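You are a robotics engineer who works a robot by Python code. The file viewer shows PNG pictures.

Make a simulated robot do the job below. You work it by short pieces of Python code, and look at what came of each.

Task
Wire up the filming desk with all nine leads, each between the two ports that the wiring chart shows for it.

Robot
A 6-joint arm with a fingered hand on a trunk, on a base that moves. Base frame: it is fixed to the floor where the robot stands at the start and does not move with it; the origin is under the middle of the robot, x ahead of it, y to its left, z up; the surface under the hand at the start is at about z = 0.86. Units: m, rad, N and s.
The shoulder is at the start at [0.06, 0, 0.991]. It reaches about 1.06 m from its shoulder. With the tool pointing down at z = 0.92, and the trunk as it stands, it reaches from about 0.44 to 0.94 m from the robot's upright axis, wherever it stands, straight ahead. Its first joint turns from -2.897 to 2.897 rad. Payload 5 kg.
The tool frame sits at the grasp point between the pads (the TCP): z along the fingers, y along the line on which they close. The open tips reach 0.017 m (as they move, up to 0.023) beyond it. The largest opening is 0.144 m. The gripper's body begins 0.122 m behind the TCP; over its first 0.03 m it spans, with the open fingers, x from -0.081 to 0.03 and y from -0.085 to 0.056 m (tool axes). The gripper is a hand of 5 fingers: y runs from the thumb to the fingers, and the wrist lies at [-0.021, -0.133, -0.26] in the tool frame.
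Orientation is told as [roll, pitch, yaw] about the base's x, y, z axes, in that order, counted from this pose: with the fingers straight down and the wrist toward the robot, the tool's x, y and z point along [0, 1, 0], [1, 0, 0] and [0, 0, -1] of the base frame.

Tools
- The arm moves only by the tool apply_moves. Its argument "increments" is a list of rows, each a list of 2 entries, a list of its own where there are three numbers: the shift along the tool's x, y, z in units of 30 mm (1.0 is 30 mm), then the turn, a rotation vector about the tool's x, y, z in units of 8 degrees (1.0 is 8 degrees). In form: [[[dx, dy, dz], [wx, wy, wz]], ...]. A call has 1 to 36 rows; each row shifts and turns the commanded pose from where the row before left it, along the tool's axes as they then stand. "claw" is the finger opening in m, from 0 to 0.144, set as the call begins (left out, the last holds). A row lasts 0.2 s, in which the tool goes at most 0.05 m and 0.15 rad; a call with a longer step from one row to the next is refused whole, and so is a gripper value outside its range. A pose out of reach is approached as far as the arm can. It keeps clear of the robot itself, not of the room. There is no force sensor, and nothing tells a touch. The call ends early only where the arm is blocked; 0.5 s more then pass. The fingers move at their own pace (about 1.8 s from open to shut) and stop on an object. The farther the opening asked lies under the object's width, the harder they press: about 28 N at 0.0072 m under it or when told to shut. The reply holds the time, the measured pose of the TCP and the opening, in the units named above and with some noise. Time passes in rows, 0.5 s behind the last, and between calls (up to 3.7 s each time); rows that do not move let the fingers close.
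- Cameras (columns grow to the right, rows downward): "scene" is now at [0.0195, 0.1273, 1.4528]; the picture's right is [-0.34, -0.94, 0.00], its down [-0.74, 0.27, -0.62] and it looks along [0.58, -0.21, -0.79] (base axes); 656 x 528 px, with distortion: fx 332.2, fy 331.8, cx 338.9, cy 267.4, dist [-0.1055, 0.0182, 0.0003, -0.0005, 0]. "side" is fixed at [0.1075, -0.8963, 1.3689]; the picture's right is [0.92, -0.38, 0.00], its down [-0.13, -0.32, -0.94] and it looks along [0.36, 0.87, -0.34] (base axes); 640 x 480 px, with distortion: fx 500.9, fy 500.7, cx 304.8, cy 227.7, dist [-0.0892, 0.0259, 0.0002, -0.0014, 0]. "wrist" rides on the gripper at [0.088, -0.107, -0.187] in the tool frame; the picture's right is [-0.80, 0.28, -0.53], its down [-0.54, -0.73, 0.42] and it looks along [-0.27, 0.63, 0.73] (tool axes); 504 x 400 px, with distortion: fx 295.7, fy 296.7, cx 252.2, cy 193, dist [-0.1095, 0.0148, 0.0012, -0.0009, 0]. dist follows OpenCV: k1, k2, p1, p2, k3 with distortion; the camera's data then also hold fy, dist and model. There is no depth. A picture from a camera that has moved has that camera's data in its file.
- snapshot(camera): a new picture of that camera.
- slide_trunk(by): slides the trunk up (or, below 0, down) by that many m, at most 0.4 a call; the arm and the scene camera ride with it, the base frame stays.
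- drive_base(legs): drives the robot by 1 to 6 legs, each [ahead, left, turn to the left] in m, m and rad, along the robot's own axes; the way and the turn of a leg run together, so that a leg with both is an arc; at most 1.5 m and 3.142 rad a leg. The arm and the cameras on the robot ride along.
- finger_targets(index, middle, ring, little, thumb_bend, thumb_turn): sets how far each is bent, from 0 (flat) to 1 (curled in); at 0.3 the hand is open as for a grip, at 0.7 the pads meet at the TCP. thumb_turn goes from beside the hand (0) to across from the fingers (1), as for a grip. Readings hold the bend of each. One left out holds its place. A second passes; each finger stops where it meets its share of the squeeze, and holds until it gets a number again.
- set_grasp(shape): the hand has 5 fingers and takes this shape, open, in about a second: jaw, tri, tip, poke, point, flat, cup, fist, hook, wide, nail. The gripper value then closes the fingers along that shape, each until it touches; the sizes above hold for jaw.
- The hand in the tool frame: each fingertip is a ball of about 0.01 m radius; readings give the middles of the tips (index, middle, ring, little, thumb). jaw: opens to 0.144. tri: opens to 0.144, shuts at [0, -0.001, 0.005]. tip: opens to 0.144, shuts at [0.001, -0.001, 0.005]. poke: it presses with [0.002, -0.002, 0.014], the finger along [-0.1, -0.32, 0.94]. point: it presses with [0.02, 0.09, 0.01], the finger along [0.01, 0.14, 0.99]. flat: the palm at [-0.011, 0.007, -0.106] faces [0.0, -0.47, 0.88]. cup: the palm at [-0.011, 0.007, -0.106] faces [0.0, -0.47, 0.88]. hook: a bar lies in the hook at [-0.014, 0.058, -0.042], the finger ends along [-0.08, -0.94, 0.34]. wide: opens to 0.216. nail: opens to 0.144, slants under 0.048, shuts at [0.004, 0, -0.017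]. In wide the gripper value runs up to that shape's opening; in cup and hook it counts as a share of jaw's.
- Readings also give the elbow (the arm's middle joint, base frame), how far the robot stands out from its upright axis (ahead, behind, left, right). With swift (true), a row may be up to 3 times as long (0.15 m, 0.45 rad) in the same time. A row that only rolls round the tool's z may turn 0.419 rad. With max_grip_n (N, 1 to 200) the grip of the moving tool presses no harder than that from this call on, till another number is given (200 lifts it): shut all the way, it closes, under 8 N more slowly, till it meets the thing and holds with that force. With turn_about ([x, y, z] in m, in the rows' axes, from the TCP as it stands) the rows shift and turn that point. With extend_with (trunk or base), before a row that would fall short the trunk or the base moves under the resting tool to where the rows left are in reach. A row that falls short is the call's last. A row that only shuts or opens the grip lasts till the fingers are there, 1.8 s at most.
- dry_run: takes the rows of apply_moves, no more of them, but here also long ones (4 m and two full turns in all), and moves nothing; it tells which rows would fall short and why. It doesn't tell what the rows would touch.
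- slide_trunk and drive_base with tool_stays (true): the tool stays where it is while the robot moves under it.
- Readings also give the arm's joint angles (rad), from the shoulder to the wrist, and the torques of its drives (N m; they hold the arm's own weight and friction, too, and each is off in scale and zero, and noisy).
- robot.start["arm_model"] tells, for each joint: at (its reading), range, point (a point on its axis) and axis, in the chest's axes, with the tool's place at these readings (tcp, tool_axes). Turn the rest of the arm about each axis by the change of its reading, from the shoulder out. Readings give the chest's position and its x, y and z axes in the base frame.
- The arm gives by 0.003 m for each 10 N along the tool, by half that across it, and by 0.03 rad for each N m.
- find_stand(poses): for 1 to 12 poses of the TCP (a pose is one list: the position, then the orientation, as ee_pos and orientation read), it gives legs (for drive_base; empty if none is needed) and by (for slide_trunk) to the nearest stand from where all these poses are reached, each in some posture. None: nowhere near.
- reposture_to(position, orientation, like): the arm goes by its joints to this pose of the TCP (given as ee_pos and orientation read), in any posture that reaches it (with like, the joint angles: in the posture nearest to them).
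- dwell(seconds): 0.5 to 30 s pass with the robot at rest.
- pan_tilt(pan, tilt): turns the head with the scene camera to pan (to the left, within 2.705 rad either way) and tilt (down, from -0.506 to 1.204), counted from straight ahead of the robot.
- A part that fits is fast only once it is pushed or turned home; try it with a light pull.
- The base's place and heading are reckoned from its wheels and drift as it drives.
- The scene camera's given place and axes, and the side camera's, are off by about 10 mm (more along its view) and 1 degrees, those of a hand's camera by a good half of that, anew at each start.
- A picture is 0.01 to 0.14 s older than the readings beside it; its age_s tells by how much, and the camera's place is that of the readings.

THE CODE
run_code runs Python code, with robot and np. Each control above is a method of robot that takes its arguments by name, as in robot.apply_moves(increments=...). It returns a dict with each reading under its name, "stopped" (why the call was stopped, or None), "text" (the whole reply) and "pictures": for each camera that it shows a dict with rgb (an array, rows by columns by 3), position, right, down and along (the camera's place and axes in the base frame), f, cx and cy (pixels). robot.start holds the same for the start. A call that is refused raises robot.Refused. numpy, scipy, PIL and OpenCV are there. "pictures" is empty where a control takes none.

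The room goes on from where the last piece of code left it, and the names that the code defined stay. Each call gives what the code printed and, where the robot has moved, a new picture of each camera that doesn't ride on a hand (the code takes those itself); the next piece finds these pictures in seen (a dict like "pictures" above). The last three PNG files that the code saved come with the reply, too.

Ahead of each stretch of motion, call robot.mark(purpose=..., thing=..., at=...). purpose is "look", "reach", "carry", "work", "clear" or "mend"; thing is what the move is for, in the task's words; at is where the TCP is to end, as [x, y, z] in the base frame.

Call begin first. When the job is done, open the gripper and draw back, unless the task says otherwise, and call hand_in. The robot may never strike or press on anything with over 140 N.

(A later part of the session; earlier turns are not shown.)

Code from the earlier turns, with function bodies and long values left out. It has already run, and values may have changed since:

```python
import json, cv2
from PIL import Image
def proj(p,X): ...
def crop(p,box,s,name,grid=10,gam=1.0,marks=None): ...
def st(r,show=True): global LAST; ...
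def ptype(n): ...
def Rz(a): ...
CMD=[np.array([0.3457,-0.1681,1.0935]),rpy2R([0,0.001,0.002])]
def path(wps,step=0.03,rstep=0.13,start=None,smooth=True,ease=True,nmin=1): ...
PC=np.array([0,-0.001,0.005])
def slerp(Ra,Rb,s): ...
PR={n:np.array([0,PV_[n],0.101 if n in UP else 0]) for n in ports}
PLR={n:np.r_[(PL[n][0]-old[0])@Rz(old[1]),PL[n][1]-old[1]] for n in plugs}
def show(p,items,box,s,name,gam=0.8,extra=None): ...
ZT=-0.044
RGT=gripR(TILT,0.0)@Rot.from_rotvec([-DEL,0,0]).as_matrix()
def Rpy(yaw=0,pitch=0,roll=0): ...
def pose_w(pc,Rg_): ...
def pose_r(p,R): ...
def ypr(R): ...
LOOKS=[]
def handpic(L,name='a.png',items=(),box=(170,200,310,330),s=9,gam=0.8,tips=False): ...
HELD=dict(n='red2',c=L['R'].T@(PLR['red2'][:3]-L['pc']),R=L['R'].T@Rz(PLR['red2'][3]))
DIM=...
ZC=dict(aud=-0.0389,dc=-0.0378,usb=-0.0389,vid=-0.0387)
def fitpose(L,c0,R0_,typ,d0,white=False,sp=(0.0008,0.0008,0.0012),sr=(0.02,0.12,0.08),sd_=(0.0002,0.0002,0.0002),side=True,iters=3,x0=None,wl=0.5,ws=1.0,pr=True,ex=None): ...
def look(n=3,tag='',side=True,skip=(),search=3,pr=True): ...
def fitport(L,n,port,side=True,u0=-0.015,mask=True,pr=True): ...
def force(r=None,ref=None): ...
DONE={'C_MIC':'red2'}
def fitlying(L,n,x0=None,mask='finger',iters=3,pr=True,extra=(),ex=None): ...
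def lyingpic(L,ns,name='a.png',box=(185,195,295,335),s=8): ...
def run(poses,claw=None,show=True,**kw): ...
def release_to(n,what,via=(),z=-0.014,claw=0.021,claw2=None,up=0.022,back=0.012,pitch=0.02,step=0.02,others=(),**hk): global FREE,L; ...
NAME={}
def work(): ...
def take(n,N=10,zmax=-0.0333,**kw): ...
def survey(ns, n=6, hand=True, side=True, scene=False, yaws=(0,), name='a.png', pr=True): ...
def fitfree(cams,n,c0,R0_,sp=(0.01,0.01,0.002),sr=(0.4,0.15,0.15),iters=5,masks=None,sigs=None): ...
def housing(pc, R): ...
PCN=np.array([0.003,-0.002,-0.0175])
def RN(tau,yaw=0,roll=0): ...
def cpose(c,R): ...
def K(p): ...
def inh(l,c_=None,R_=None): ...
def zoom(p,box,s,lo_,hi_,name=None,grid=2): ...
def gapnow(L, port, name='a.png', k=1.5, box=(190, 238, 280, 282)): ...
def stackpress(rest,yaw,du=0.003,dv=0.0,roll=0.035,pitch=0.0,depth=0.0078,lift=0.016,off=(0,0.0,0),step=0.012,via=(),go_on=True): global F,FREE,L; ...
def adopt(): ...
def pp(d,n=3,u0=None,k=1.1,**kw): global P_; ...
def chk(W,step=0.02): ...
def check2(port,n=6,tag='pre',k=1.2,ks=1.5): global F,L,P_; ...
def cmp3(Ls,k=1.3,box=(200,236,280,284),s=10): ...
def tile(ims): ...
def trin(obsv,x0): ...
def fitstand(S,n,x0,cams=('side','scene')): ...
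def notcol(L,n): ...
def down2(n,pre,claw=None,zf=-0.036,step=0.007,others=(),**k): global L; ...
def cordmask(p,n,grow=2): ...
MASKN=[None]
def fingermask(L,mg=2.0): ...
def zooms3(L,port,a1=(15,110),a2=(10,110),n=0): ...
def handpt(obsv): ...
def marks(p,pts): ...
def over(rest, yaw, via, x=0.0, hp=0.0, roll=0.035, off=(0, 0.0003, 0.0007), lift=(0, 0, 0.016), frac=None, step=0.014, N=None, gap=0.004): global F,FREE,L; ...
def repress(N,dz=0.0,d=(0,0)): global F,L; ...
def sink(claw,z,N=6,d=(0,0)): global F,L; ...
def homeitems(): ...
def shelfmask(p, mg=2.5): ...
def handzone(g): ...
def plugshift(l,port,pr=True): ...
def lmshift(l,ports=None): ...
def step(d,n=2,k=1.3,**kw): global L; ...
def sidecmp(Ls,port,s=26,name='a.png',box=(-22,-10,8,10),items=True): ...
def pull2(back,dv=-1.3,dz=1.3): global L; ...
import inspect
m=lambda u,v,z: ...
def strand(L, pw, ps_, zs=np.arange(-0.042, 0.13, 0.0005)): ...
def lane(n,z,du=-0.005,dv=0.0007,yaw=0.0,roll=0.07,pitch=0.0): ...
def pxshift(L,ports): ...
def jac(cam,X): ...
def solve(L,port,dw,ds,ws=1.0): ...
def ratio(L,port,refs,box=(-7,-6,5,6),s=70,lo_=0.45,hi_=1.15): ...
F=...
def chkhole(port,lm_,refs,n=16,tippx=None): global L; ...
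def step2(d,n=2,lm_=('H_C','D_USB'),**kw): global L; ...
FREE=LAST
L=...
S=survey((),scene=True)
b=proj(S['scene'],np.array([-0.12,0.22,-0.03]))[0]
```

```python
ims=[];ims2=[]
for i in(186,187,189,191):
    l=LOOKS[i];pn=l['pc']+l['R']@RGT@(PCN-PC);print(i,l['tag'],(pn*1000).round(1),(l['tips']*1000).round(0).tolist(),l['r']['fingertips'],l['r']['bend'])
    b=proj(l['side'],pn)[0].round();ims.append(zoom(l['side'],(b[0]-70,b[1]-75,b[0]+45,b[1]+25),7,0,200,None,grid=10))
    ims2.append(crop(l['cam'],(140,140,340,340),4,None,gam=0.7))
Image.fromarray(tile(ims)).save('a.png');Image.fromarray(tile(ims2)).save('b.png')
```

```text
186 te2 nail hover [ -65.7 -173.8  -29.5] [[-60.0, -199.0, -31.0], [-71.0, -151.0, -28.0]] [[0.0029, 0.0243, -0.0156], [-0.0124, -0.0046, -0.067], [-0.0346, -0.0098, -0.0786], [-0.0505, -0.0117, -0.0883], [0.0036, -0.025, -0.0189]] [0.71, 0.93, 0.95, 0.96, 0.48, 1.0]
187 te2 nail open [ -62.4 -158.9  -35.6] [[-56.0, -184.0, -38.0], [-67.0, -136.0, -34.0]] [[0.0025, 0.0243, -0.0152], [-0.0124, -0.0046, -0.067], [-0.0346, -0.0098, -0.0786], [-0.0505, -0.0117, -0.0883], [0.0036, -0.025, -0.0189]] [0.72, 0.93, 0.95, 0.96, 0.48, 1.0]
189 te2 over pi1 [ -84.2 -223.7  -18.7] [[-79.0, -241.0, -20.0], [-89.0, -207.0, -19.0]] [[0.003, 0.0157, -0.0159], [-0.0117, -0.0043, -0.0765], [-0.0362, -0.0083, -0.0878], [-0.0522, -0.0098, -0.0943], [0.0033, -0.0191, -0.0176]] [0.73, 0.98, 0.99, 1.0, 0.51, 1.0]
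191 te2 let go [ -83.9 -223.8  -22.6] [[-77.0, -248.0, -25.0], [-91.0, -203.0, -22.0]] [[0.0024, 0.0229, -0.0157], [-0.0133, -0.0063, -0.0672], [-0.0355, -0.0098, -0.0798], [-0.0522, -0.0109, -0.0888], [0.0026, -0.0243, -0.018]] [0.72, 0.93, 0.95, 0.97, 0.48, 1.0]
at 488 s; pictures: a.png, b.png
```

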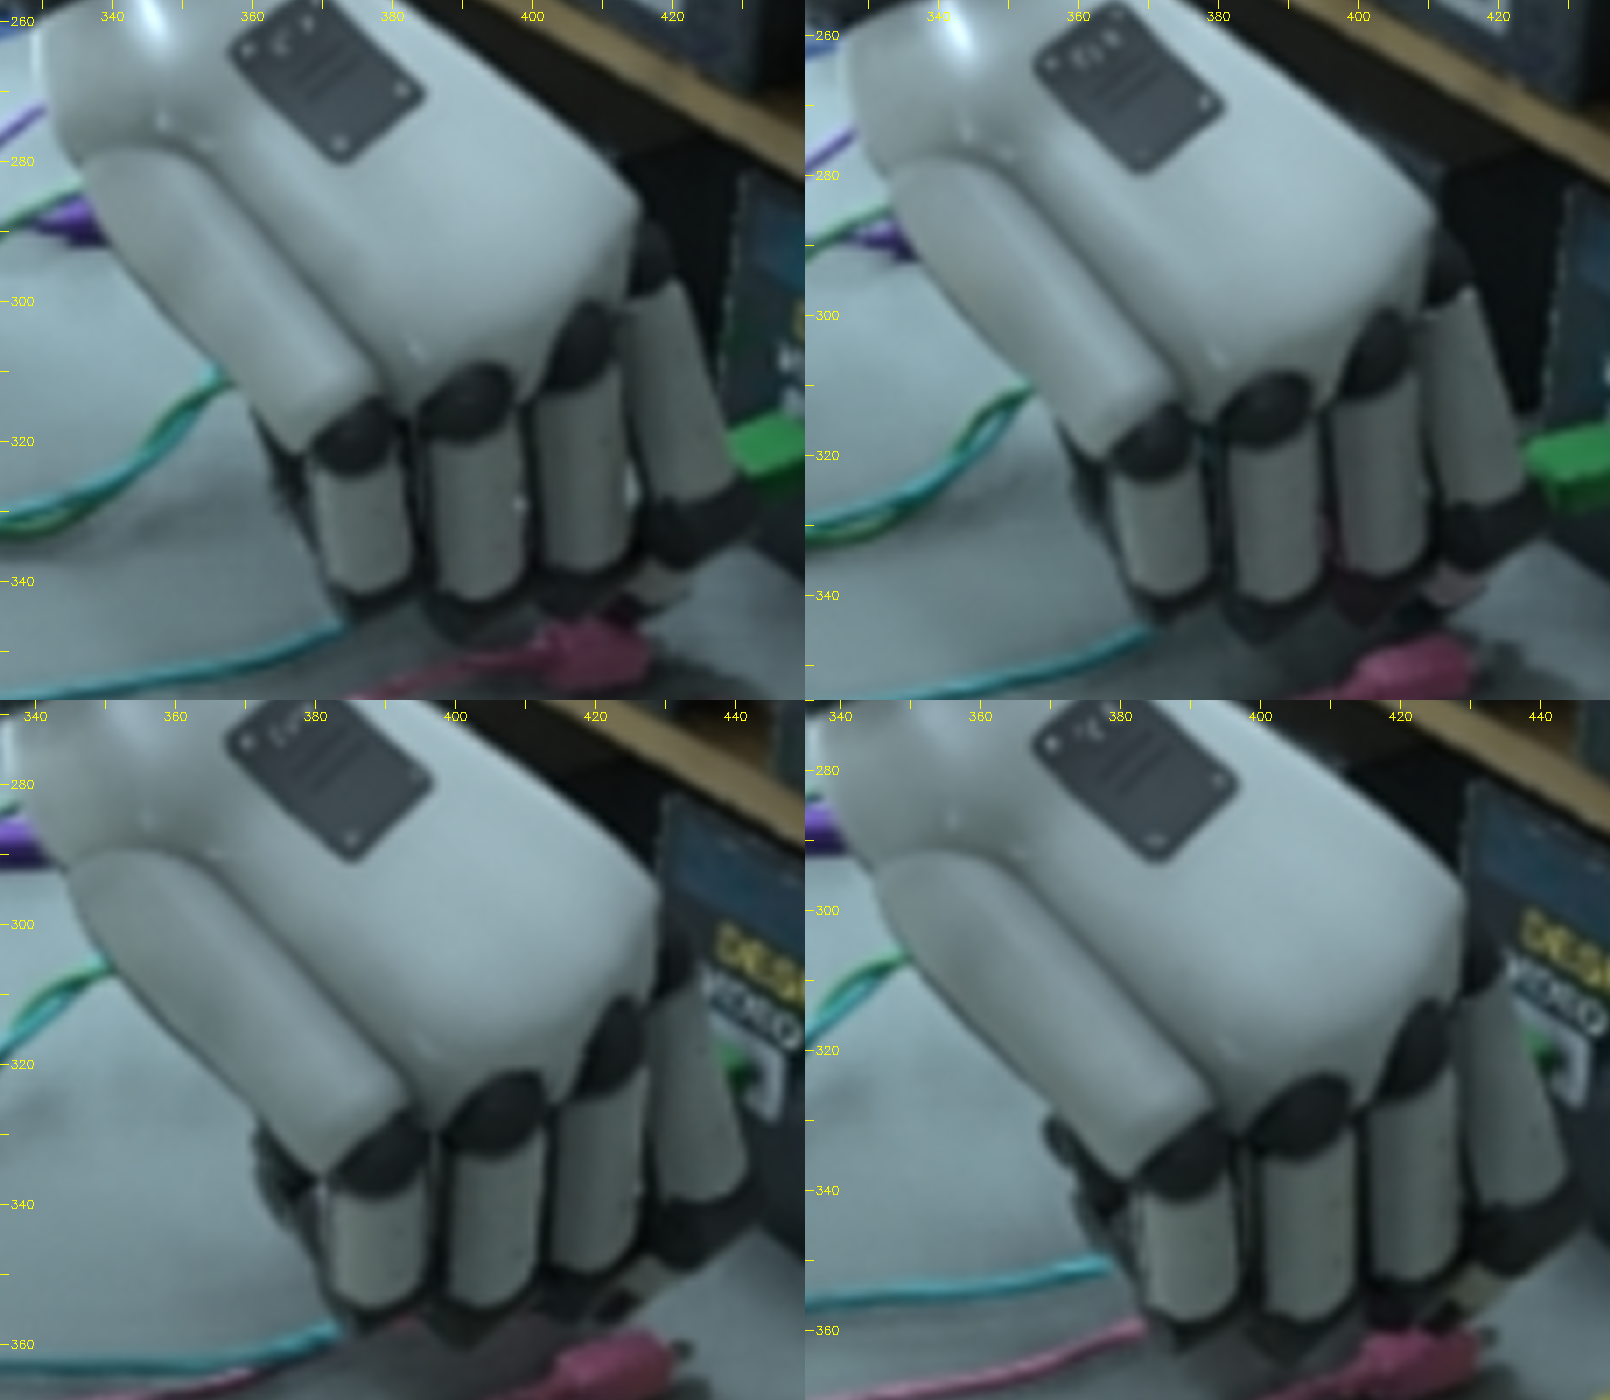

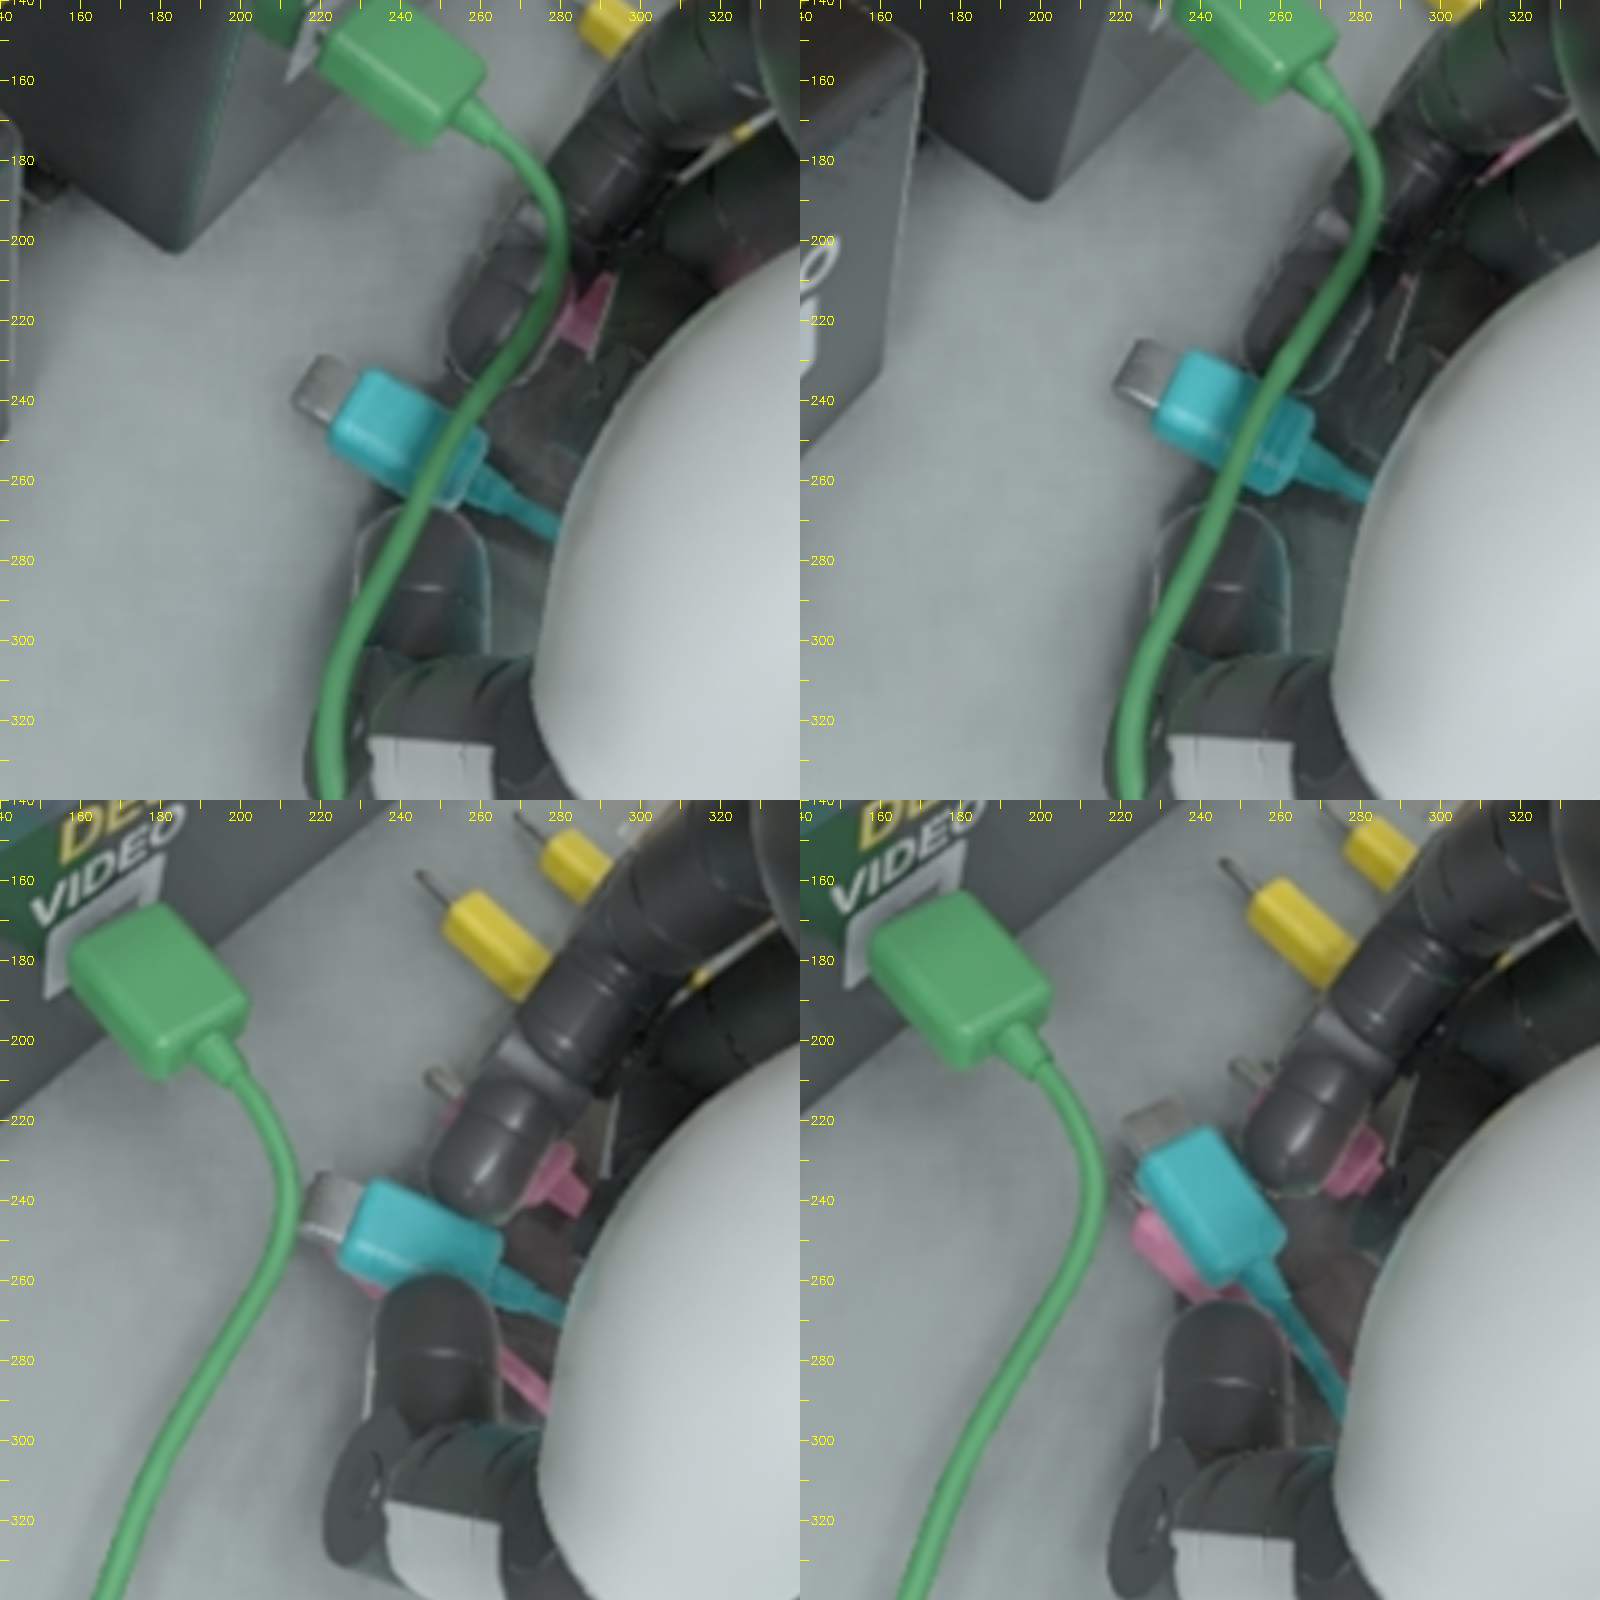

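```python
L=release_to('or2','orange plug',via=[m(-36,78,24),m(-56,122,24),m(-68,147,8)],z=-0.014,claw=0.019,up=0.019,back=0.004,pitch=0.0,step=0.018,du=-0.0045,dv=0.0007,roll=0.07,others=('wh2',))
CUR=('or2','H_A')
for p in('H_B','H_C','W_DC','W_IN','W_OUT','C_VID'):
    MASKN[0]=DONE[p]
    try: fitport(L,DONE[p],p,u0=-0.014,side=False,mask=False)
    except Exception as ex: print(p,ex)
MASKN[0]=None
Image.fromarray(np.clip(cv2.resize(L['cam']['rgb'],None,fx=3,fy=3,interpolation=cv2.INTER_CUBIC),0,255).astype(np.uint8)).save('b.png')
```

```text
t 491.5 stop None uvz [-0.073   0.1507 -0.0089] err mm [0.2 0.7 1.4] rot [ 0.001 -0.001  0.002] w 0.0204 
   tips [0.0007, 0.0209, 0.006] [0.0, -0.0204, 0.004] tau [0.99, -24.71, -0.26, -12.09, -2.47, -0.43, -0.09] chestz 0.8614
look or2 hover 2 ports; pinch [-70.3 150.7 -13.3] ypr [-0.102 -0.001  0.072] | vs cmd [-0.5  0.3  0.7] [ 0.003 -0.001  0.002] tipdist 41.4
lying or2 [-64.2 143.3 -37.8] 0.206 moved [ 1.2  -5.97  0.31] cost/n 0.9
wh2 not seen
in port H_B gap mm -0.48 ypr [ 0.01  -0.025 -0.169] off [ 0. -0.] cost 50.7
in port H_C gap mm 0.4 ypr [-0.008 -0.032 -0.157] off [ 0.1 -0.2] cost 22.6
in port W_DC gap mm 0.23 ypr [-0.018 -0.015 -0.127] off [-0. -0.] cost 30.9
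in port W_IN gap mm 0.29 ypr [-0.021 -0.025  0.04 ] off [ 0.  -0.3] cost 72.7
in port W_OUT gap mm 0.64 ypr [ 0.007 -0.028  0.008] off [-0.1  0. ] cost 23.4
in port C_VID gap mm -0.12 ypr [ 0.029 -0.032 -0.026] off [ 0.8 -0.7] cost 90.7
at 491 s; pictures: scene, side, a.png, b.png
```

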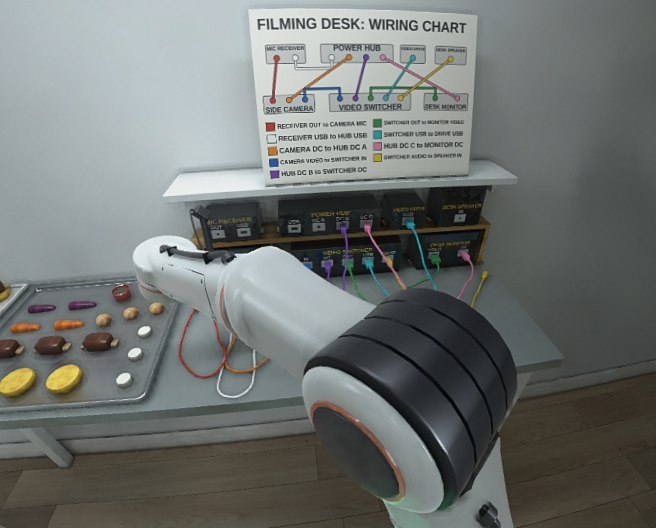

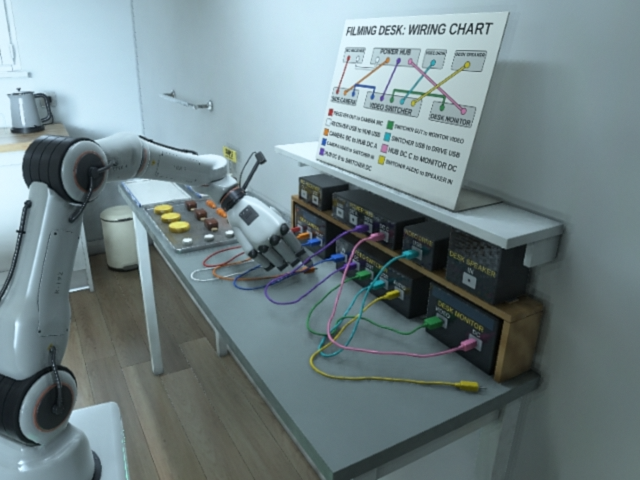

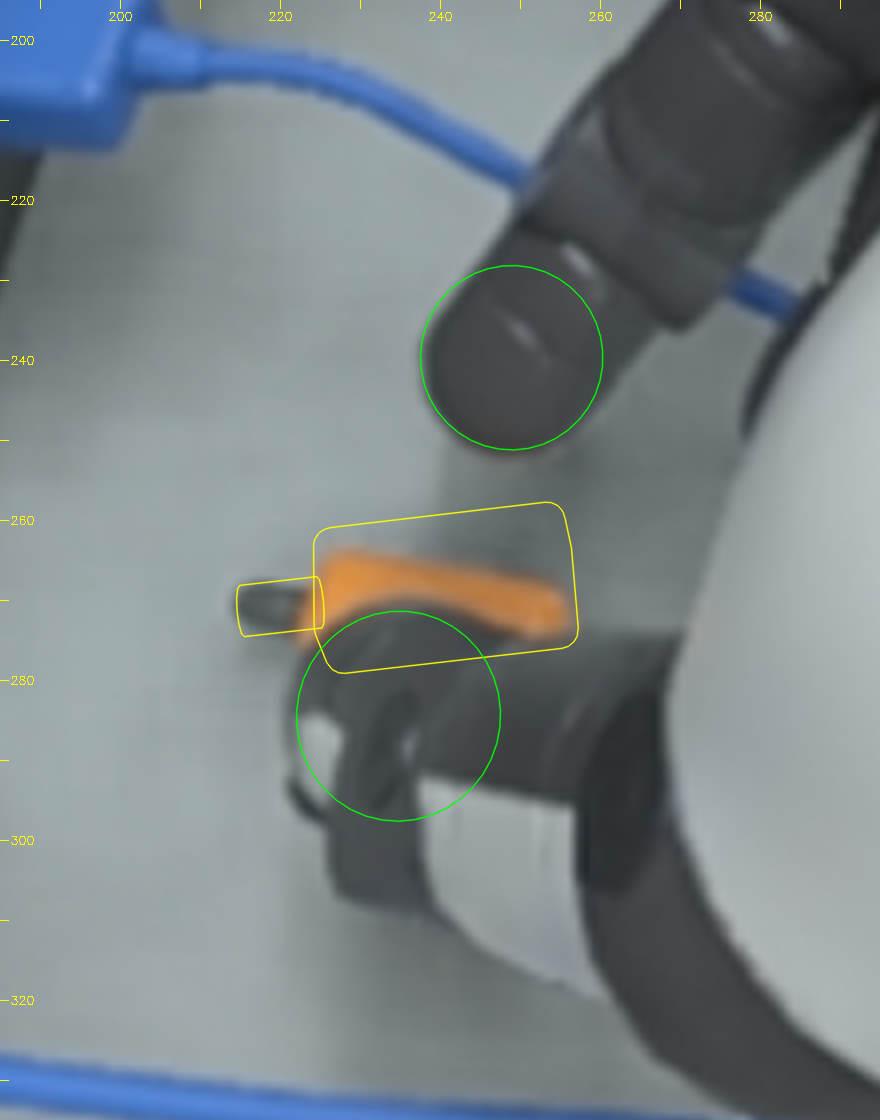

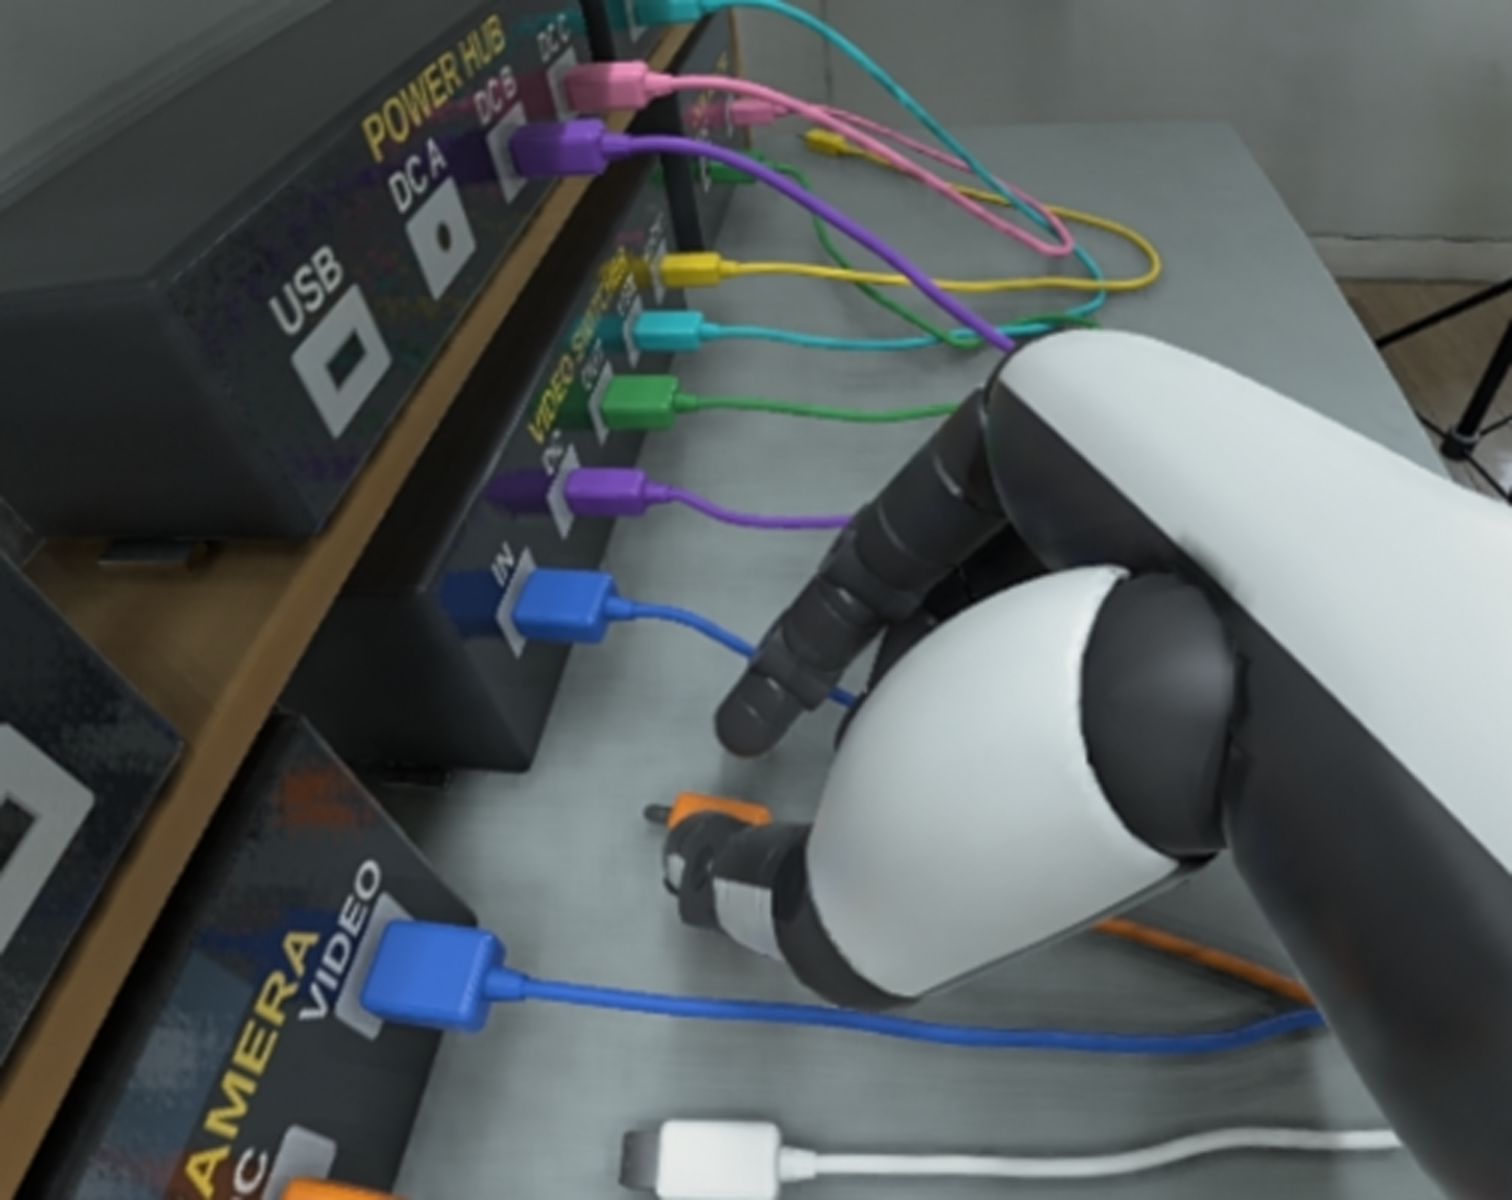

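```python
PLR['or2']=np.array([-0.0654,0.1493,-0.0378,-0.105]);x=fitlying(L,'or2');print(x)
lyingpic(L,('or2',),box=(195,235,285,305),s=11)
b=proj(L['side'],PLR['or2'][:3])[0];box=(b[0]-20,b[1]-10,b[0]+20,b[1]+10)
show(L['side'],[(PLR['or2'][:3],Rz(PLR['or2'][3]),'dc')],box,24,'b.png',0.7);0
```

```text
lying or2 [-64.3 149.6 -37.8] -0.104 moved [1.09 0.34 0.  ] cost/n 1.6
[-0.0643  0.1496 -0.0378 -0.1043]
at 491 s; pictures: a.png, b.png
```

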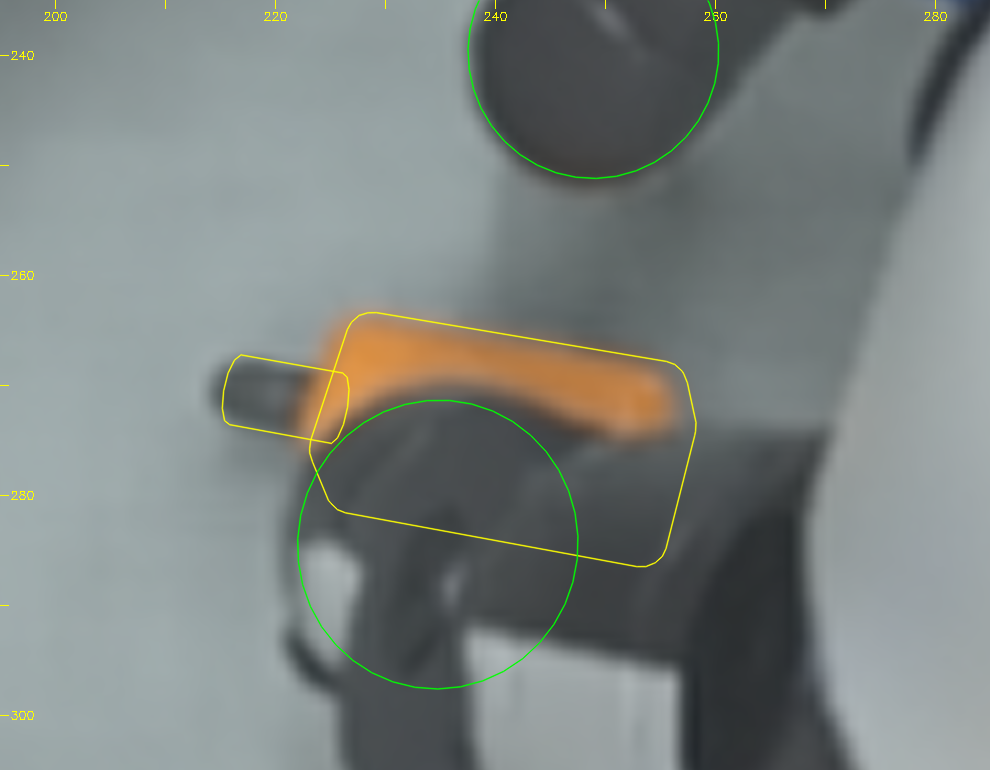

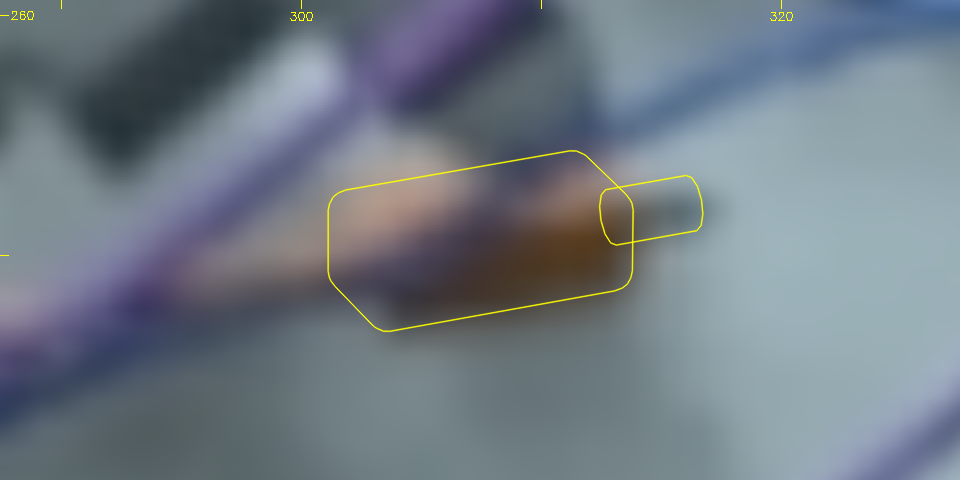

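```python
PLR['or2']=x
take('or2',N=8,du=-0.0042,dv=0.0007,roll=0.07,pitch=0,claw=0.019)
```

```text
look or2 open 2 ports; pinch [-69.3 151.6 -33.9] ypr [-0.1   -0.002  0.073] | vs cmd [-0.9  0.8  2.1] [ 0.004 -0.002  0.002] tipdist 39.3
[ 0.8 -0.2 -4.2] [[-71.3, 131.7, -33.9], [-65.6, 170.5, -32.6]]
lying or2 [-64.3 149.5 -37.8] -0.111 moved [ 0.   -0.18 -0.01] cost/n 3.1
tips in plug frame [[-5.0, -18.5, 3.9], [-3.6, 20.8, 5.2]]
look or2 shut 2 ports; pinch [-68.8 152.1 -33.8] ypr [-0.1   -0.004  0.075] | vs cmd [-0.4  1.3  2.2] [ 0.005 -0.005  0.005] tipdist 32.5
[ 0.  -0.8 -4.5] [[-69.3, 136.7, -33.8], [-65.2, 168.9, -32.1]]
fit c [-62.3 152.4 -37.8] ypr [-0.111  0.    -0.007] TIP [-40.4 149.9 -37.8] d [2. 3. 0.] [-0.     0.    -0.007] [-0.7 -0.6  0. ] cost 40.7 sd [0.13 0.12 0.05 0.01 0.   0.02]
in hand [ 6.4  0.6 -4. ] [-0.012  0.003 -0.083]
at 494 s; pictures: scene, side, b.png, a.png
```

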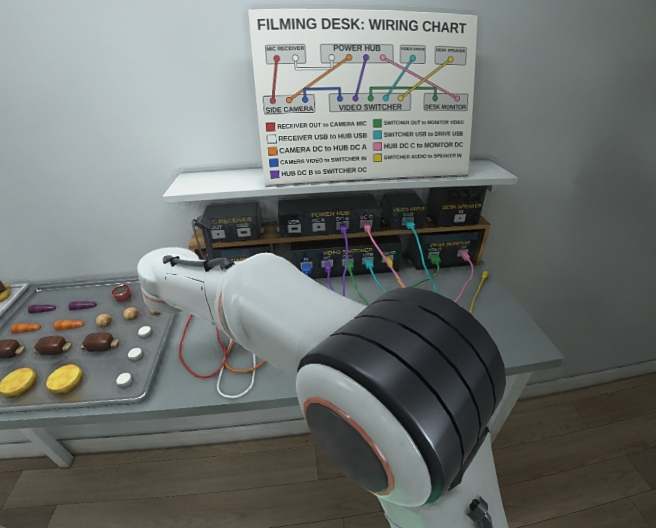

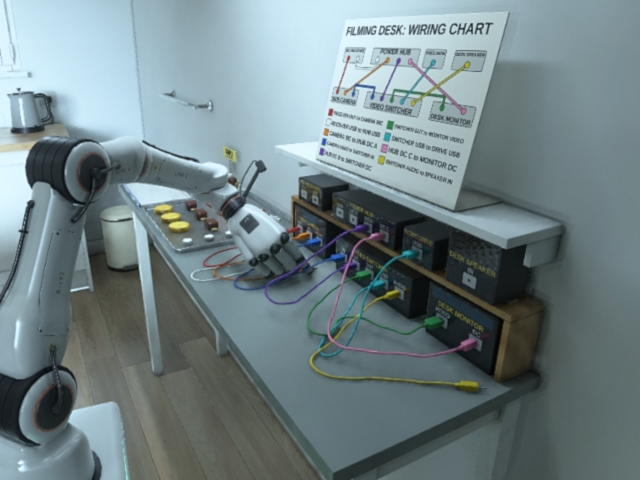

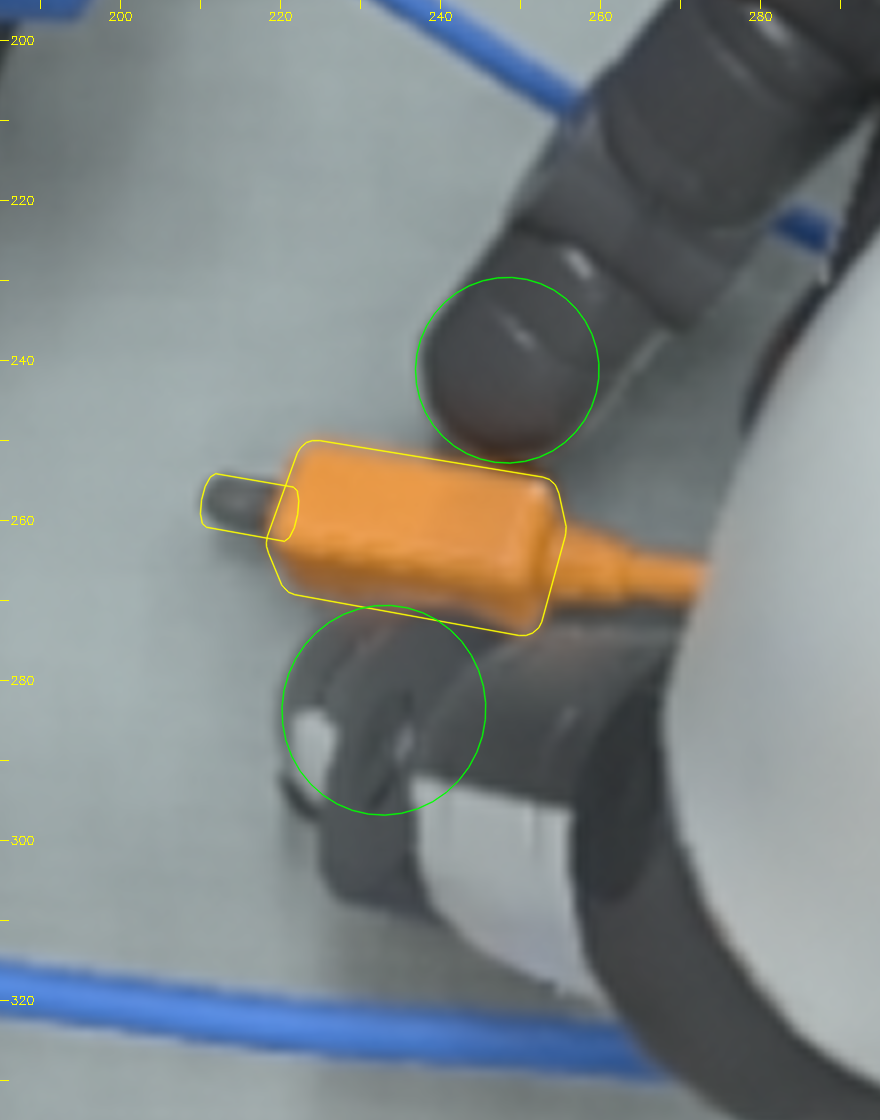

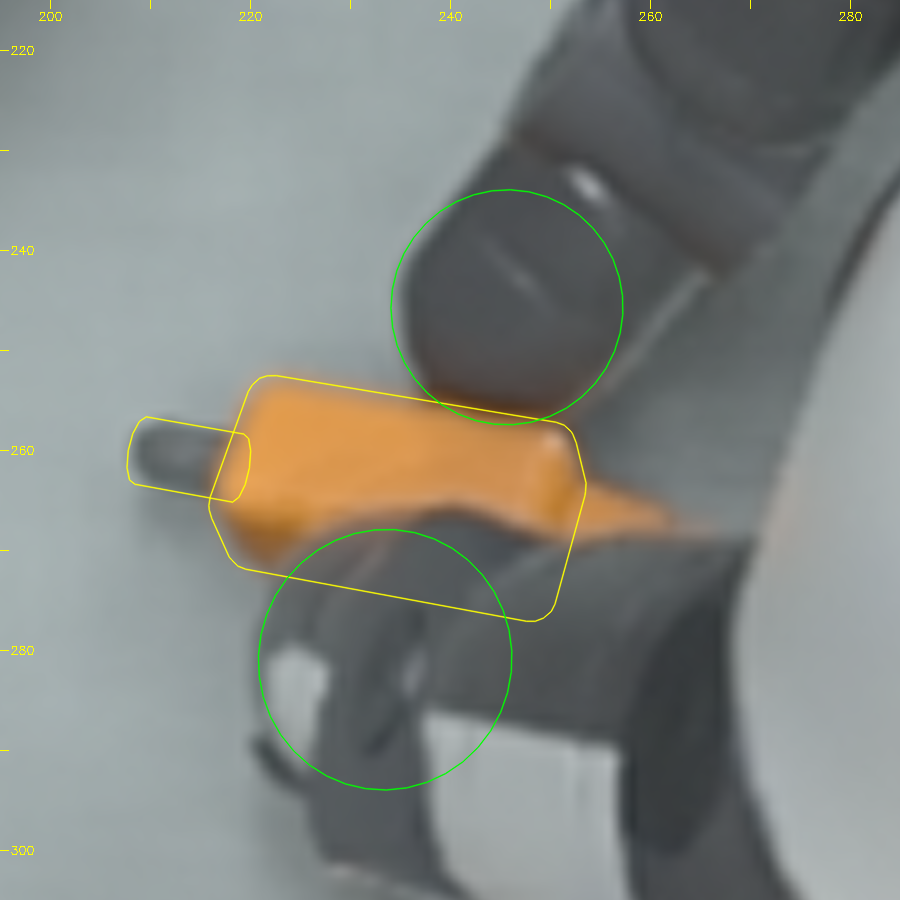

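```python
def overplug(port,yaw,pitch,via,uc=-0.0265,roll=0.0,lift=(0,0,0.016),frac=None,step=0.014,N=None,gap=0.004,off=(0,0.0003,0.0005)):
    global L,F,FREE
    n=HELD['n'];typ=ptype(n);cp,cR=pose_r(*CMD);rt=ptype(DONE[port])
    zc=PR[port][2]+(ZC[rt]-ZT)-0.0005+(ZC[typ]-ZT)+(uc+0.026)*-pitch
    c=np.array([uc,PR[port][1],zc]);pc,Rh=cpose(c,Rpy(yaw,pitch,roll));pc=pc+off;stackpress.z=zc;stackpress.pose=(pc,Rh)
    robot.mark(purpose='carry',thing=NAME[n]+' (seat it deeper in the pinch on a plugged plug)',at=pose_w(pc-[0,0,0.005],Rh)[0].tolist())
    fs=[pose_w(cp+np.array(lift)*f,cR) for f in(0.2,0.6)]
    W=[(cp+lift,cR)]+[(np.array(p),slerp(cR,Rh,(i+1)/len(via) if frac is None else frac[i])) for i,p in enumerate(via)]+[(pc+[0,0,gap],Rh)]
    ps=fs+path([pose_w(*w) for w in W],step=step,rstep=0.11,start=fs[-1]);hg=min(housing(*pose_r(*p)) for p in ps);print('rows',len(ps),'camera gap',hg,'pinch',(pc*1000).round(1),ypr(Rh).round(3));assert hg>2
    kw={} if N is None else dict(claw=0.0,max_grip_n=N)
    run(ps,show=False,**kw);FREE=LAST;onrest(port,'over')
def onrest(port,tag,x=None,sp=(0.001,0.0004,0.0012),sr=(0.03,0.1,0.05),n=5):
    global L,F
    n_=HELD['n'];typ=ptype(n_);rt=ptype(DONE[port])
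    L=look(tag=n_+' '+tag+' '+port,n=n,skip=tuple(DONE));print(force(),LAST['gripper_width']);x=inh(L) if x is None else x
    F=fitpose(L,x[0],x[1],typ,HELD['d'],white=n_[:2]=='wh',sp=sp,sr=sr,sd_=(0.0003,0.0003,0.0002),side=False,iters=5)
    print('contact z',round(stackpress.z*1000,1),'tips in plug frame',(((L['tips']-F['c'])@F['R'])*1000).round(1).tolist())
    it=[(F['c'],F['R'],typ),(PR[port]-[DIM[rt][0]/2+0.0002,0,0],np.eye(3),rt)]
    handpic(L,'a.png',items=it,box=(185,215,285,305),s=10,gam=0.7,tips=True)
    b=proj(L['side'],F['c'])[0];box=(b[0]-22,b[1]-13,b[0]+18,b[1]+13)
    Image.fromarray(np.vstack([show(L['side'],y,box,24,None,0.7) for y in(it,[])])).save('b.png')
print(ZT)
overplug('W_IN',-0.15,-0.17,[m(-62,142,8),m(-48,120,24),m(-36,104,24)],uc=-0.026,roll=-0.03,N=9,frac=[0.3,0.7,1.0])
```

```text
-0.044
rows 11 camera gap 61.2 pinch [-33.  100.4  14.3] [-0.138 -0.174  0.051]
look or2 over W_IN 3 ports; pinch [-32.5  99.7  18.5] ypr [-0.136 -0.174  0.051] | vs cmd [ 0.6 -0.8  0.1] [0.002 0.    0.   ] tipdist 30.5
[0. 0. 0.] 0.0065
fit c [-25.5  99.9  15.5] ypr [-0.126 -0.115 -0.075] TIP [-3.6 97.1 18.1] d [0.1 0.4 0. ] [ 0.024  0.053 -0.041] [ 0.2 -0.2 -0.1] cost 46.1 sd [0.28 0.32 0.5  0.02 0.03 0.04]
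contact z 11.0 tips in plug frame [[-5.2, -15.4, 3.3], [-5.7, 15.0, 5.1]]
at 496 s; pictures: scene, side, a.png, b.png
```

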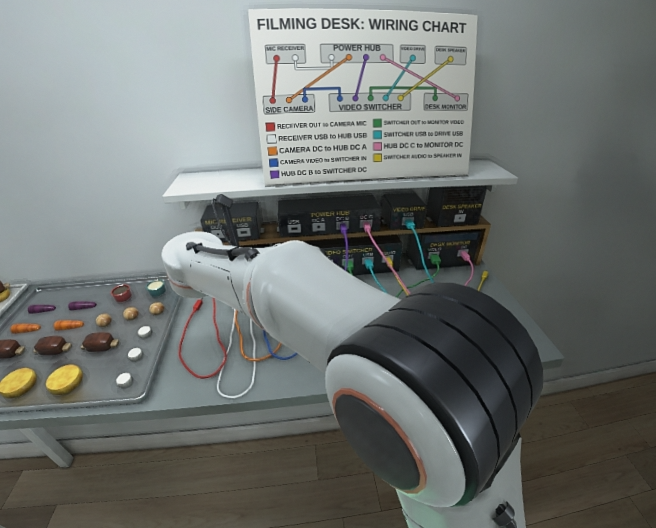

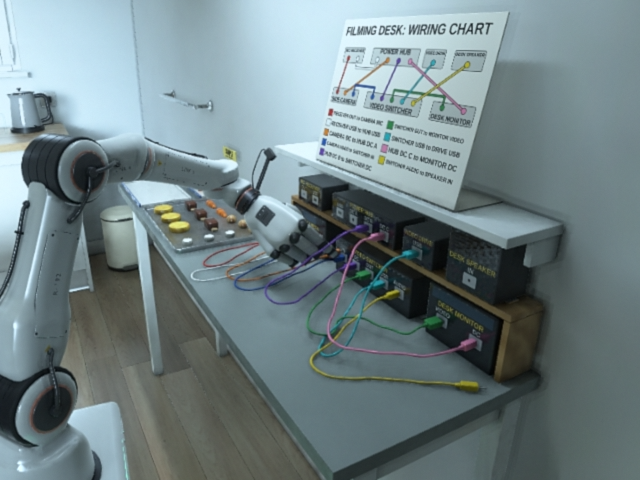

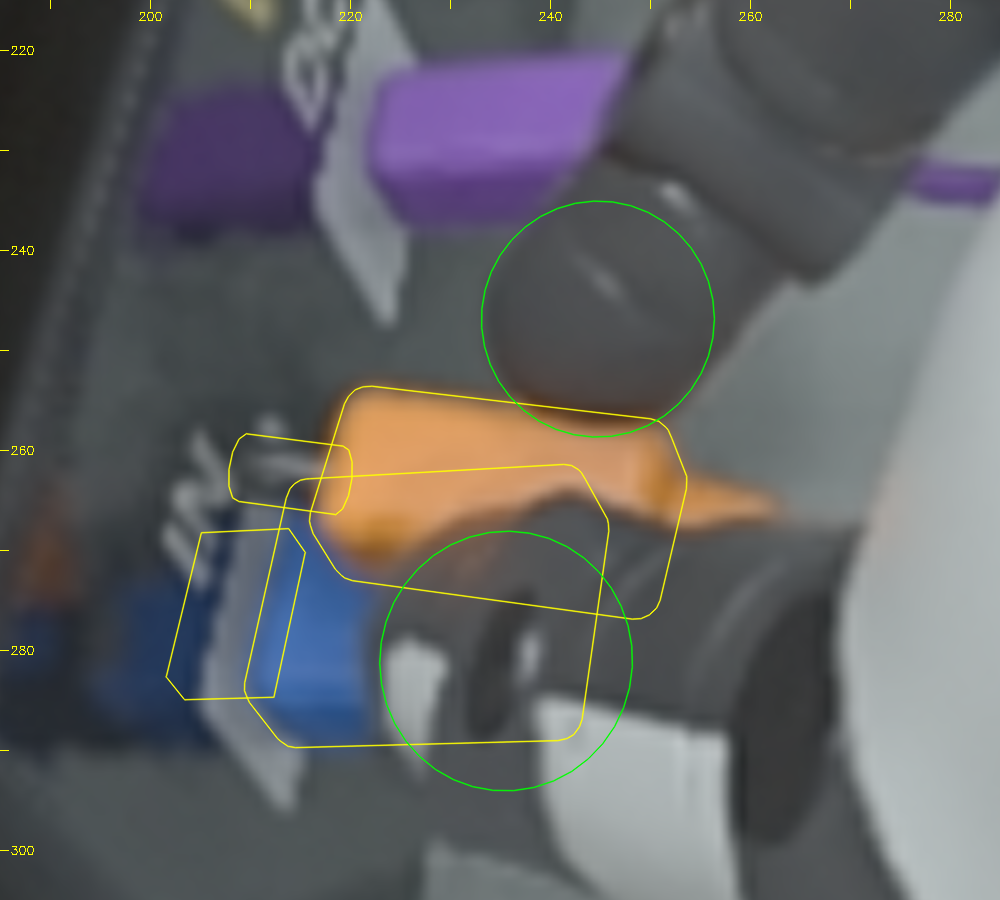

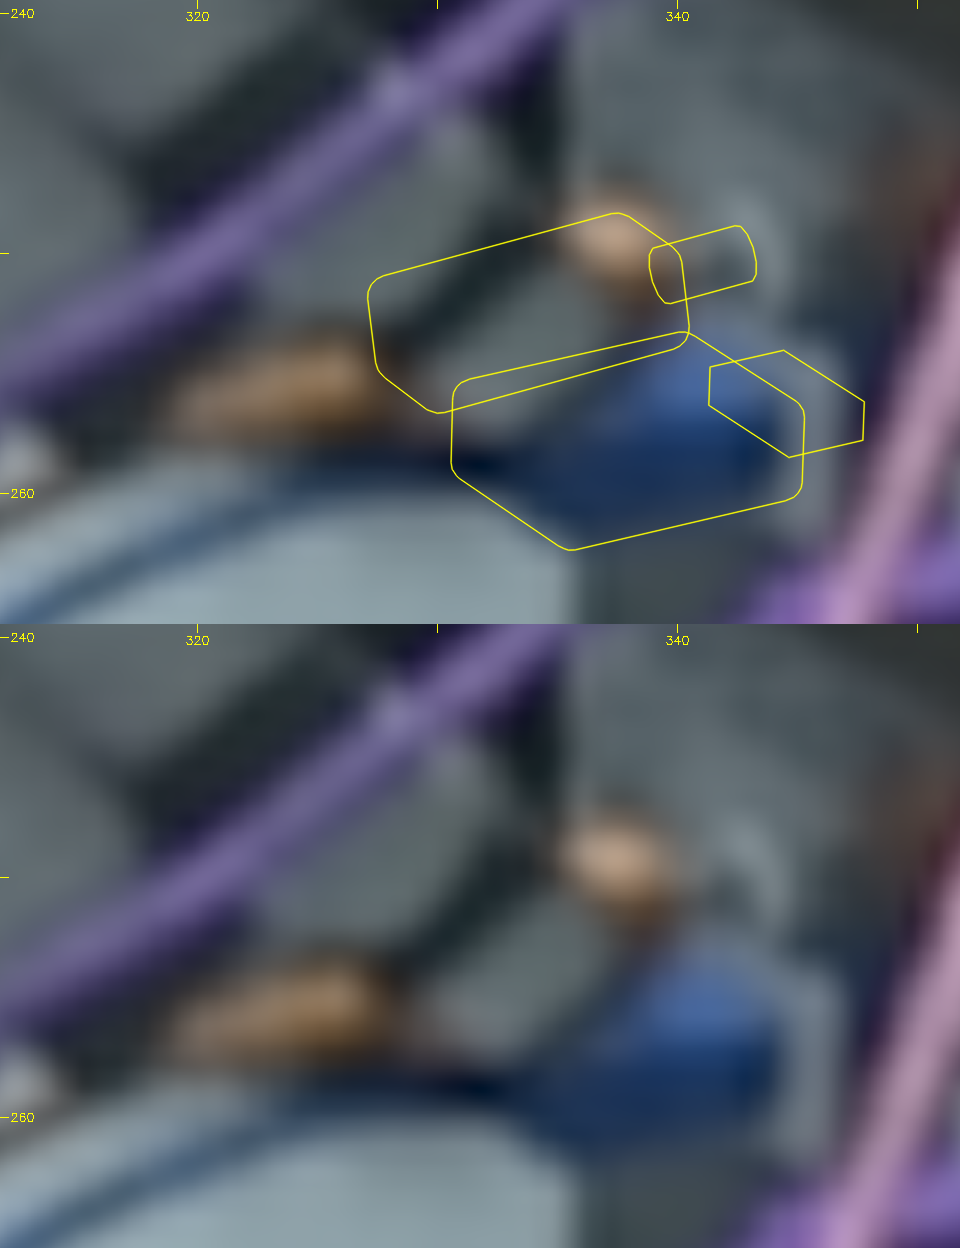

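```python
cp,cR=pose_r(*CMD);print(cp*1000)
run([pose_w(cp+np.array(d)/1000,cR) for d in[(0.2,0.5,-2.5),(0.3,0.7,-4.8)]],show=False)
run([pose_w(cp+np.array(d)/1000,cR) for d in[(0.3,0.7,-5),(0.8,0.7,-7.5),(1.2,0.7,-9.8)]],claw=0.0,max_grip_n=2,show=False)
onrest('W_IN','sunk',x=(np.r_[F['c'][:2]+[0.0003,0.0005],0.011],Rpy(-0.14,-0.17,-0.03)),sp=(0.003,0.002,0.0005),sr=(0.12,0.06,0.04))
```

```text
[-33.0263 100.4237  18.3403]
look or2 sunk W_IN 3 ports; pinch [-31.2 100.9   9.9] ypr [-0.137 -0.175  0.05 ] | vs cmd [ 0.6 -0.3  1.3] [ 0.001 -0.001 -0.   ] tipdist 30.8
[ 2.5 -0.4 -4.6] 0.0071
fit c [-25.9 102.7  11.2] ypr [-0.164 -0.182 -0.014] TIP [-4.4 99.1 15.2] d [-0.7  2.3  0.2] [-0.024 -0.011  0.012] [ 0.1 -0.1 -0. ] cost 30.0 sd [0.31 0.35 0.45 0.02 0.04 0.03]
contact z 11.0 tips in plug frame [[-4.2, -18.4, -0.4], [-3.2, 12.4, 1.5]]
at 498 s; pictures: scene, side, a.png, b.png
```

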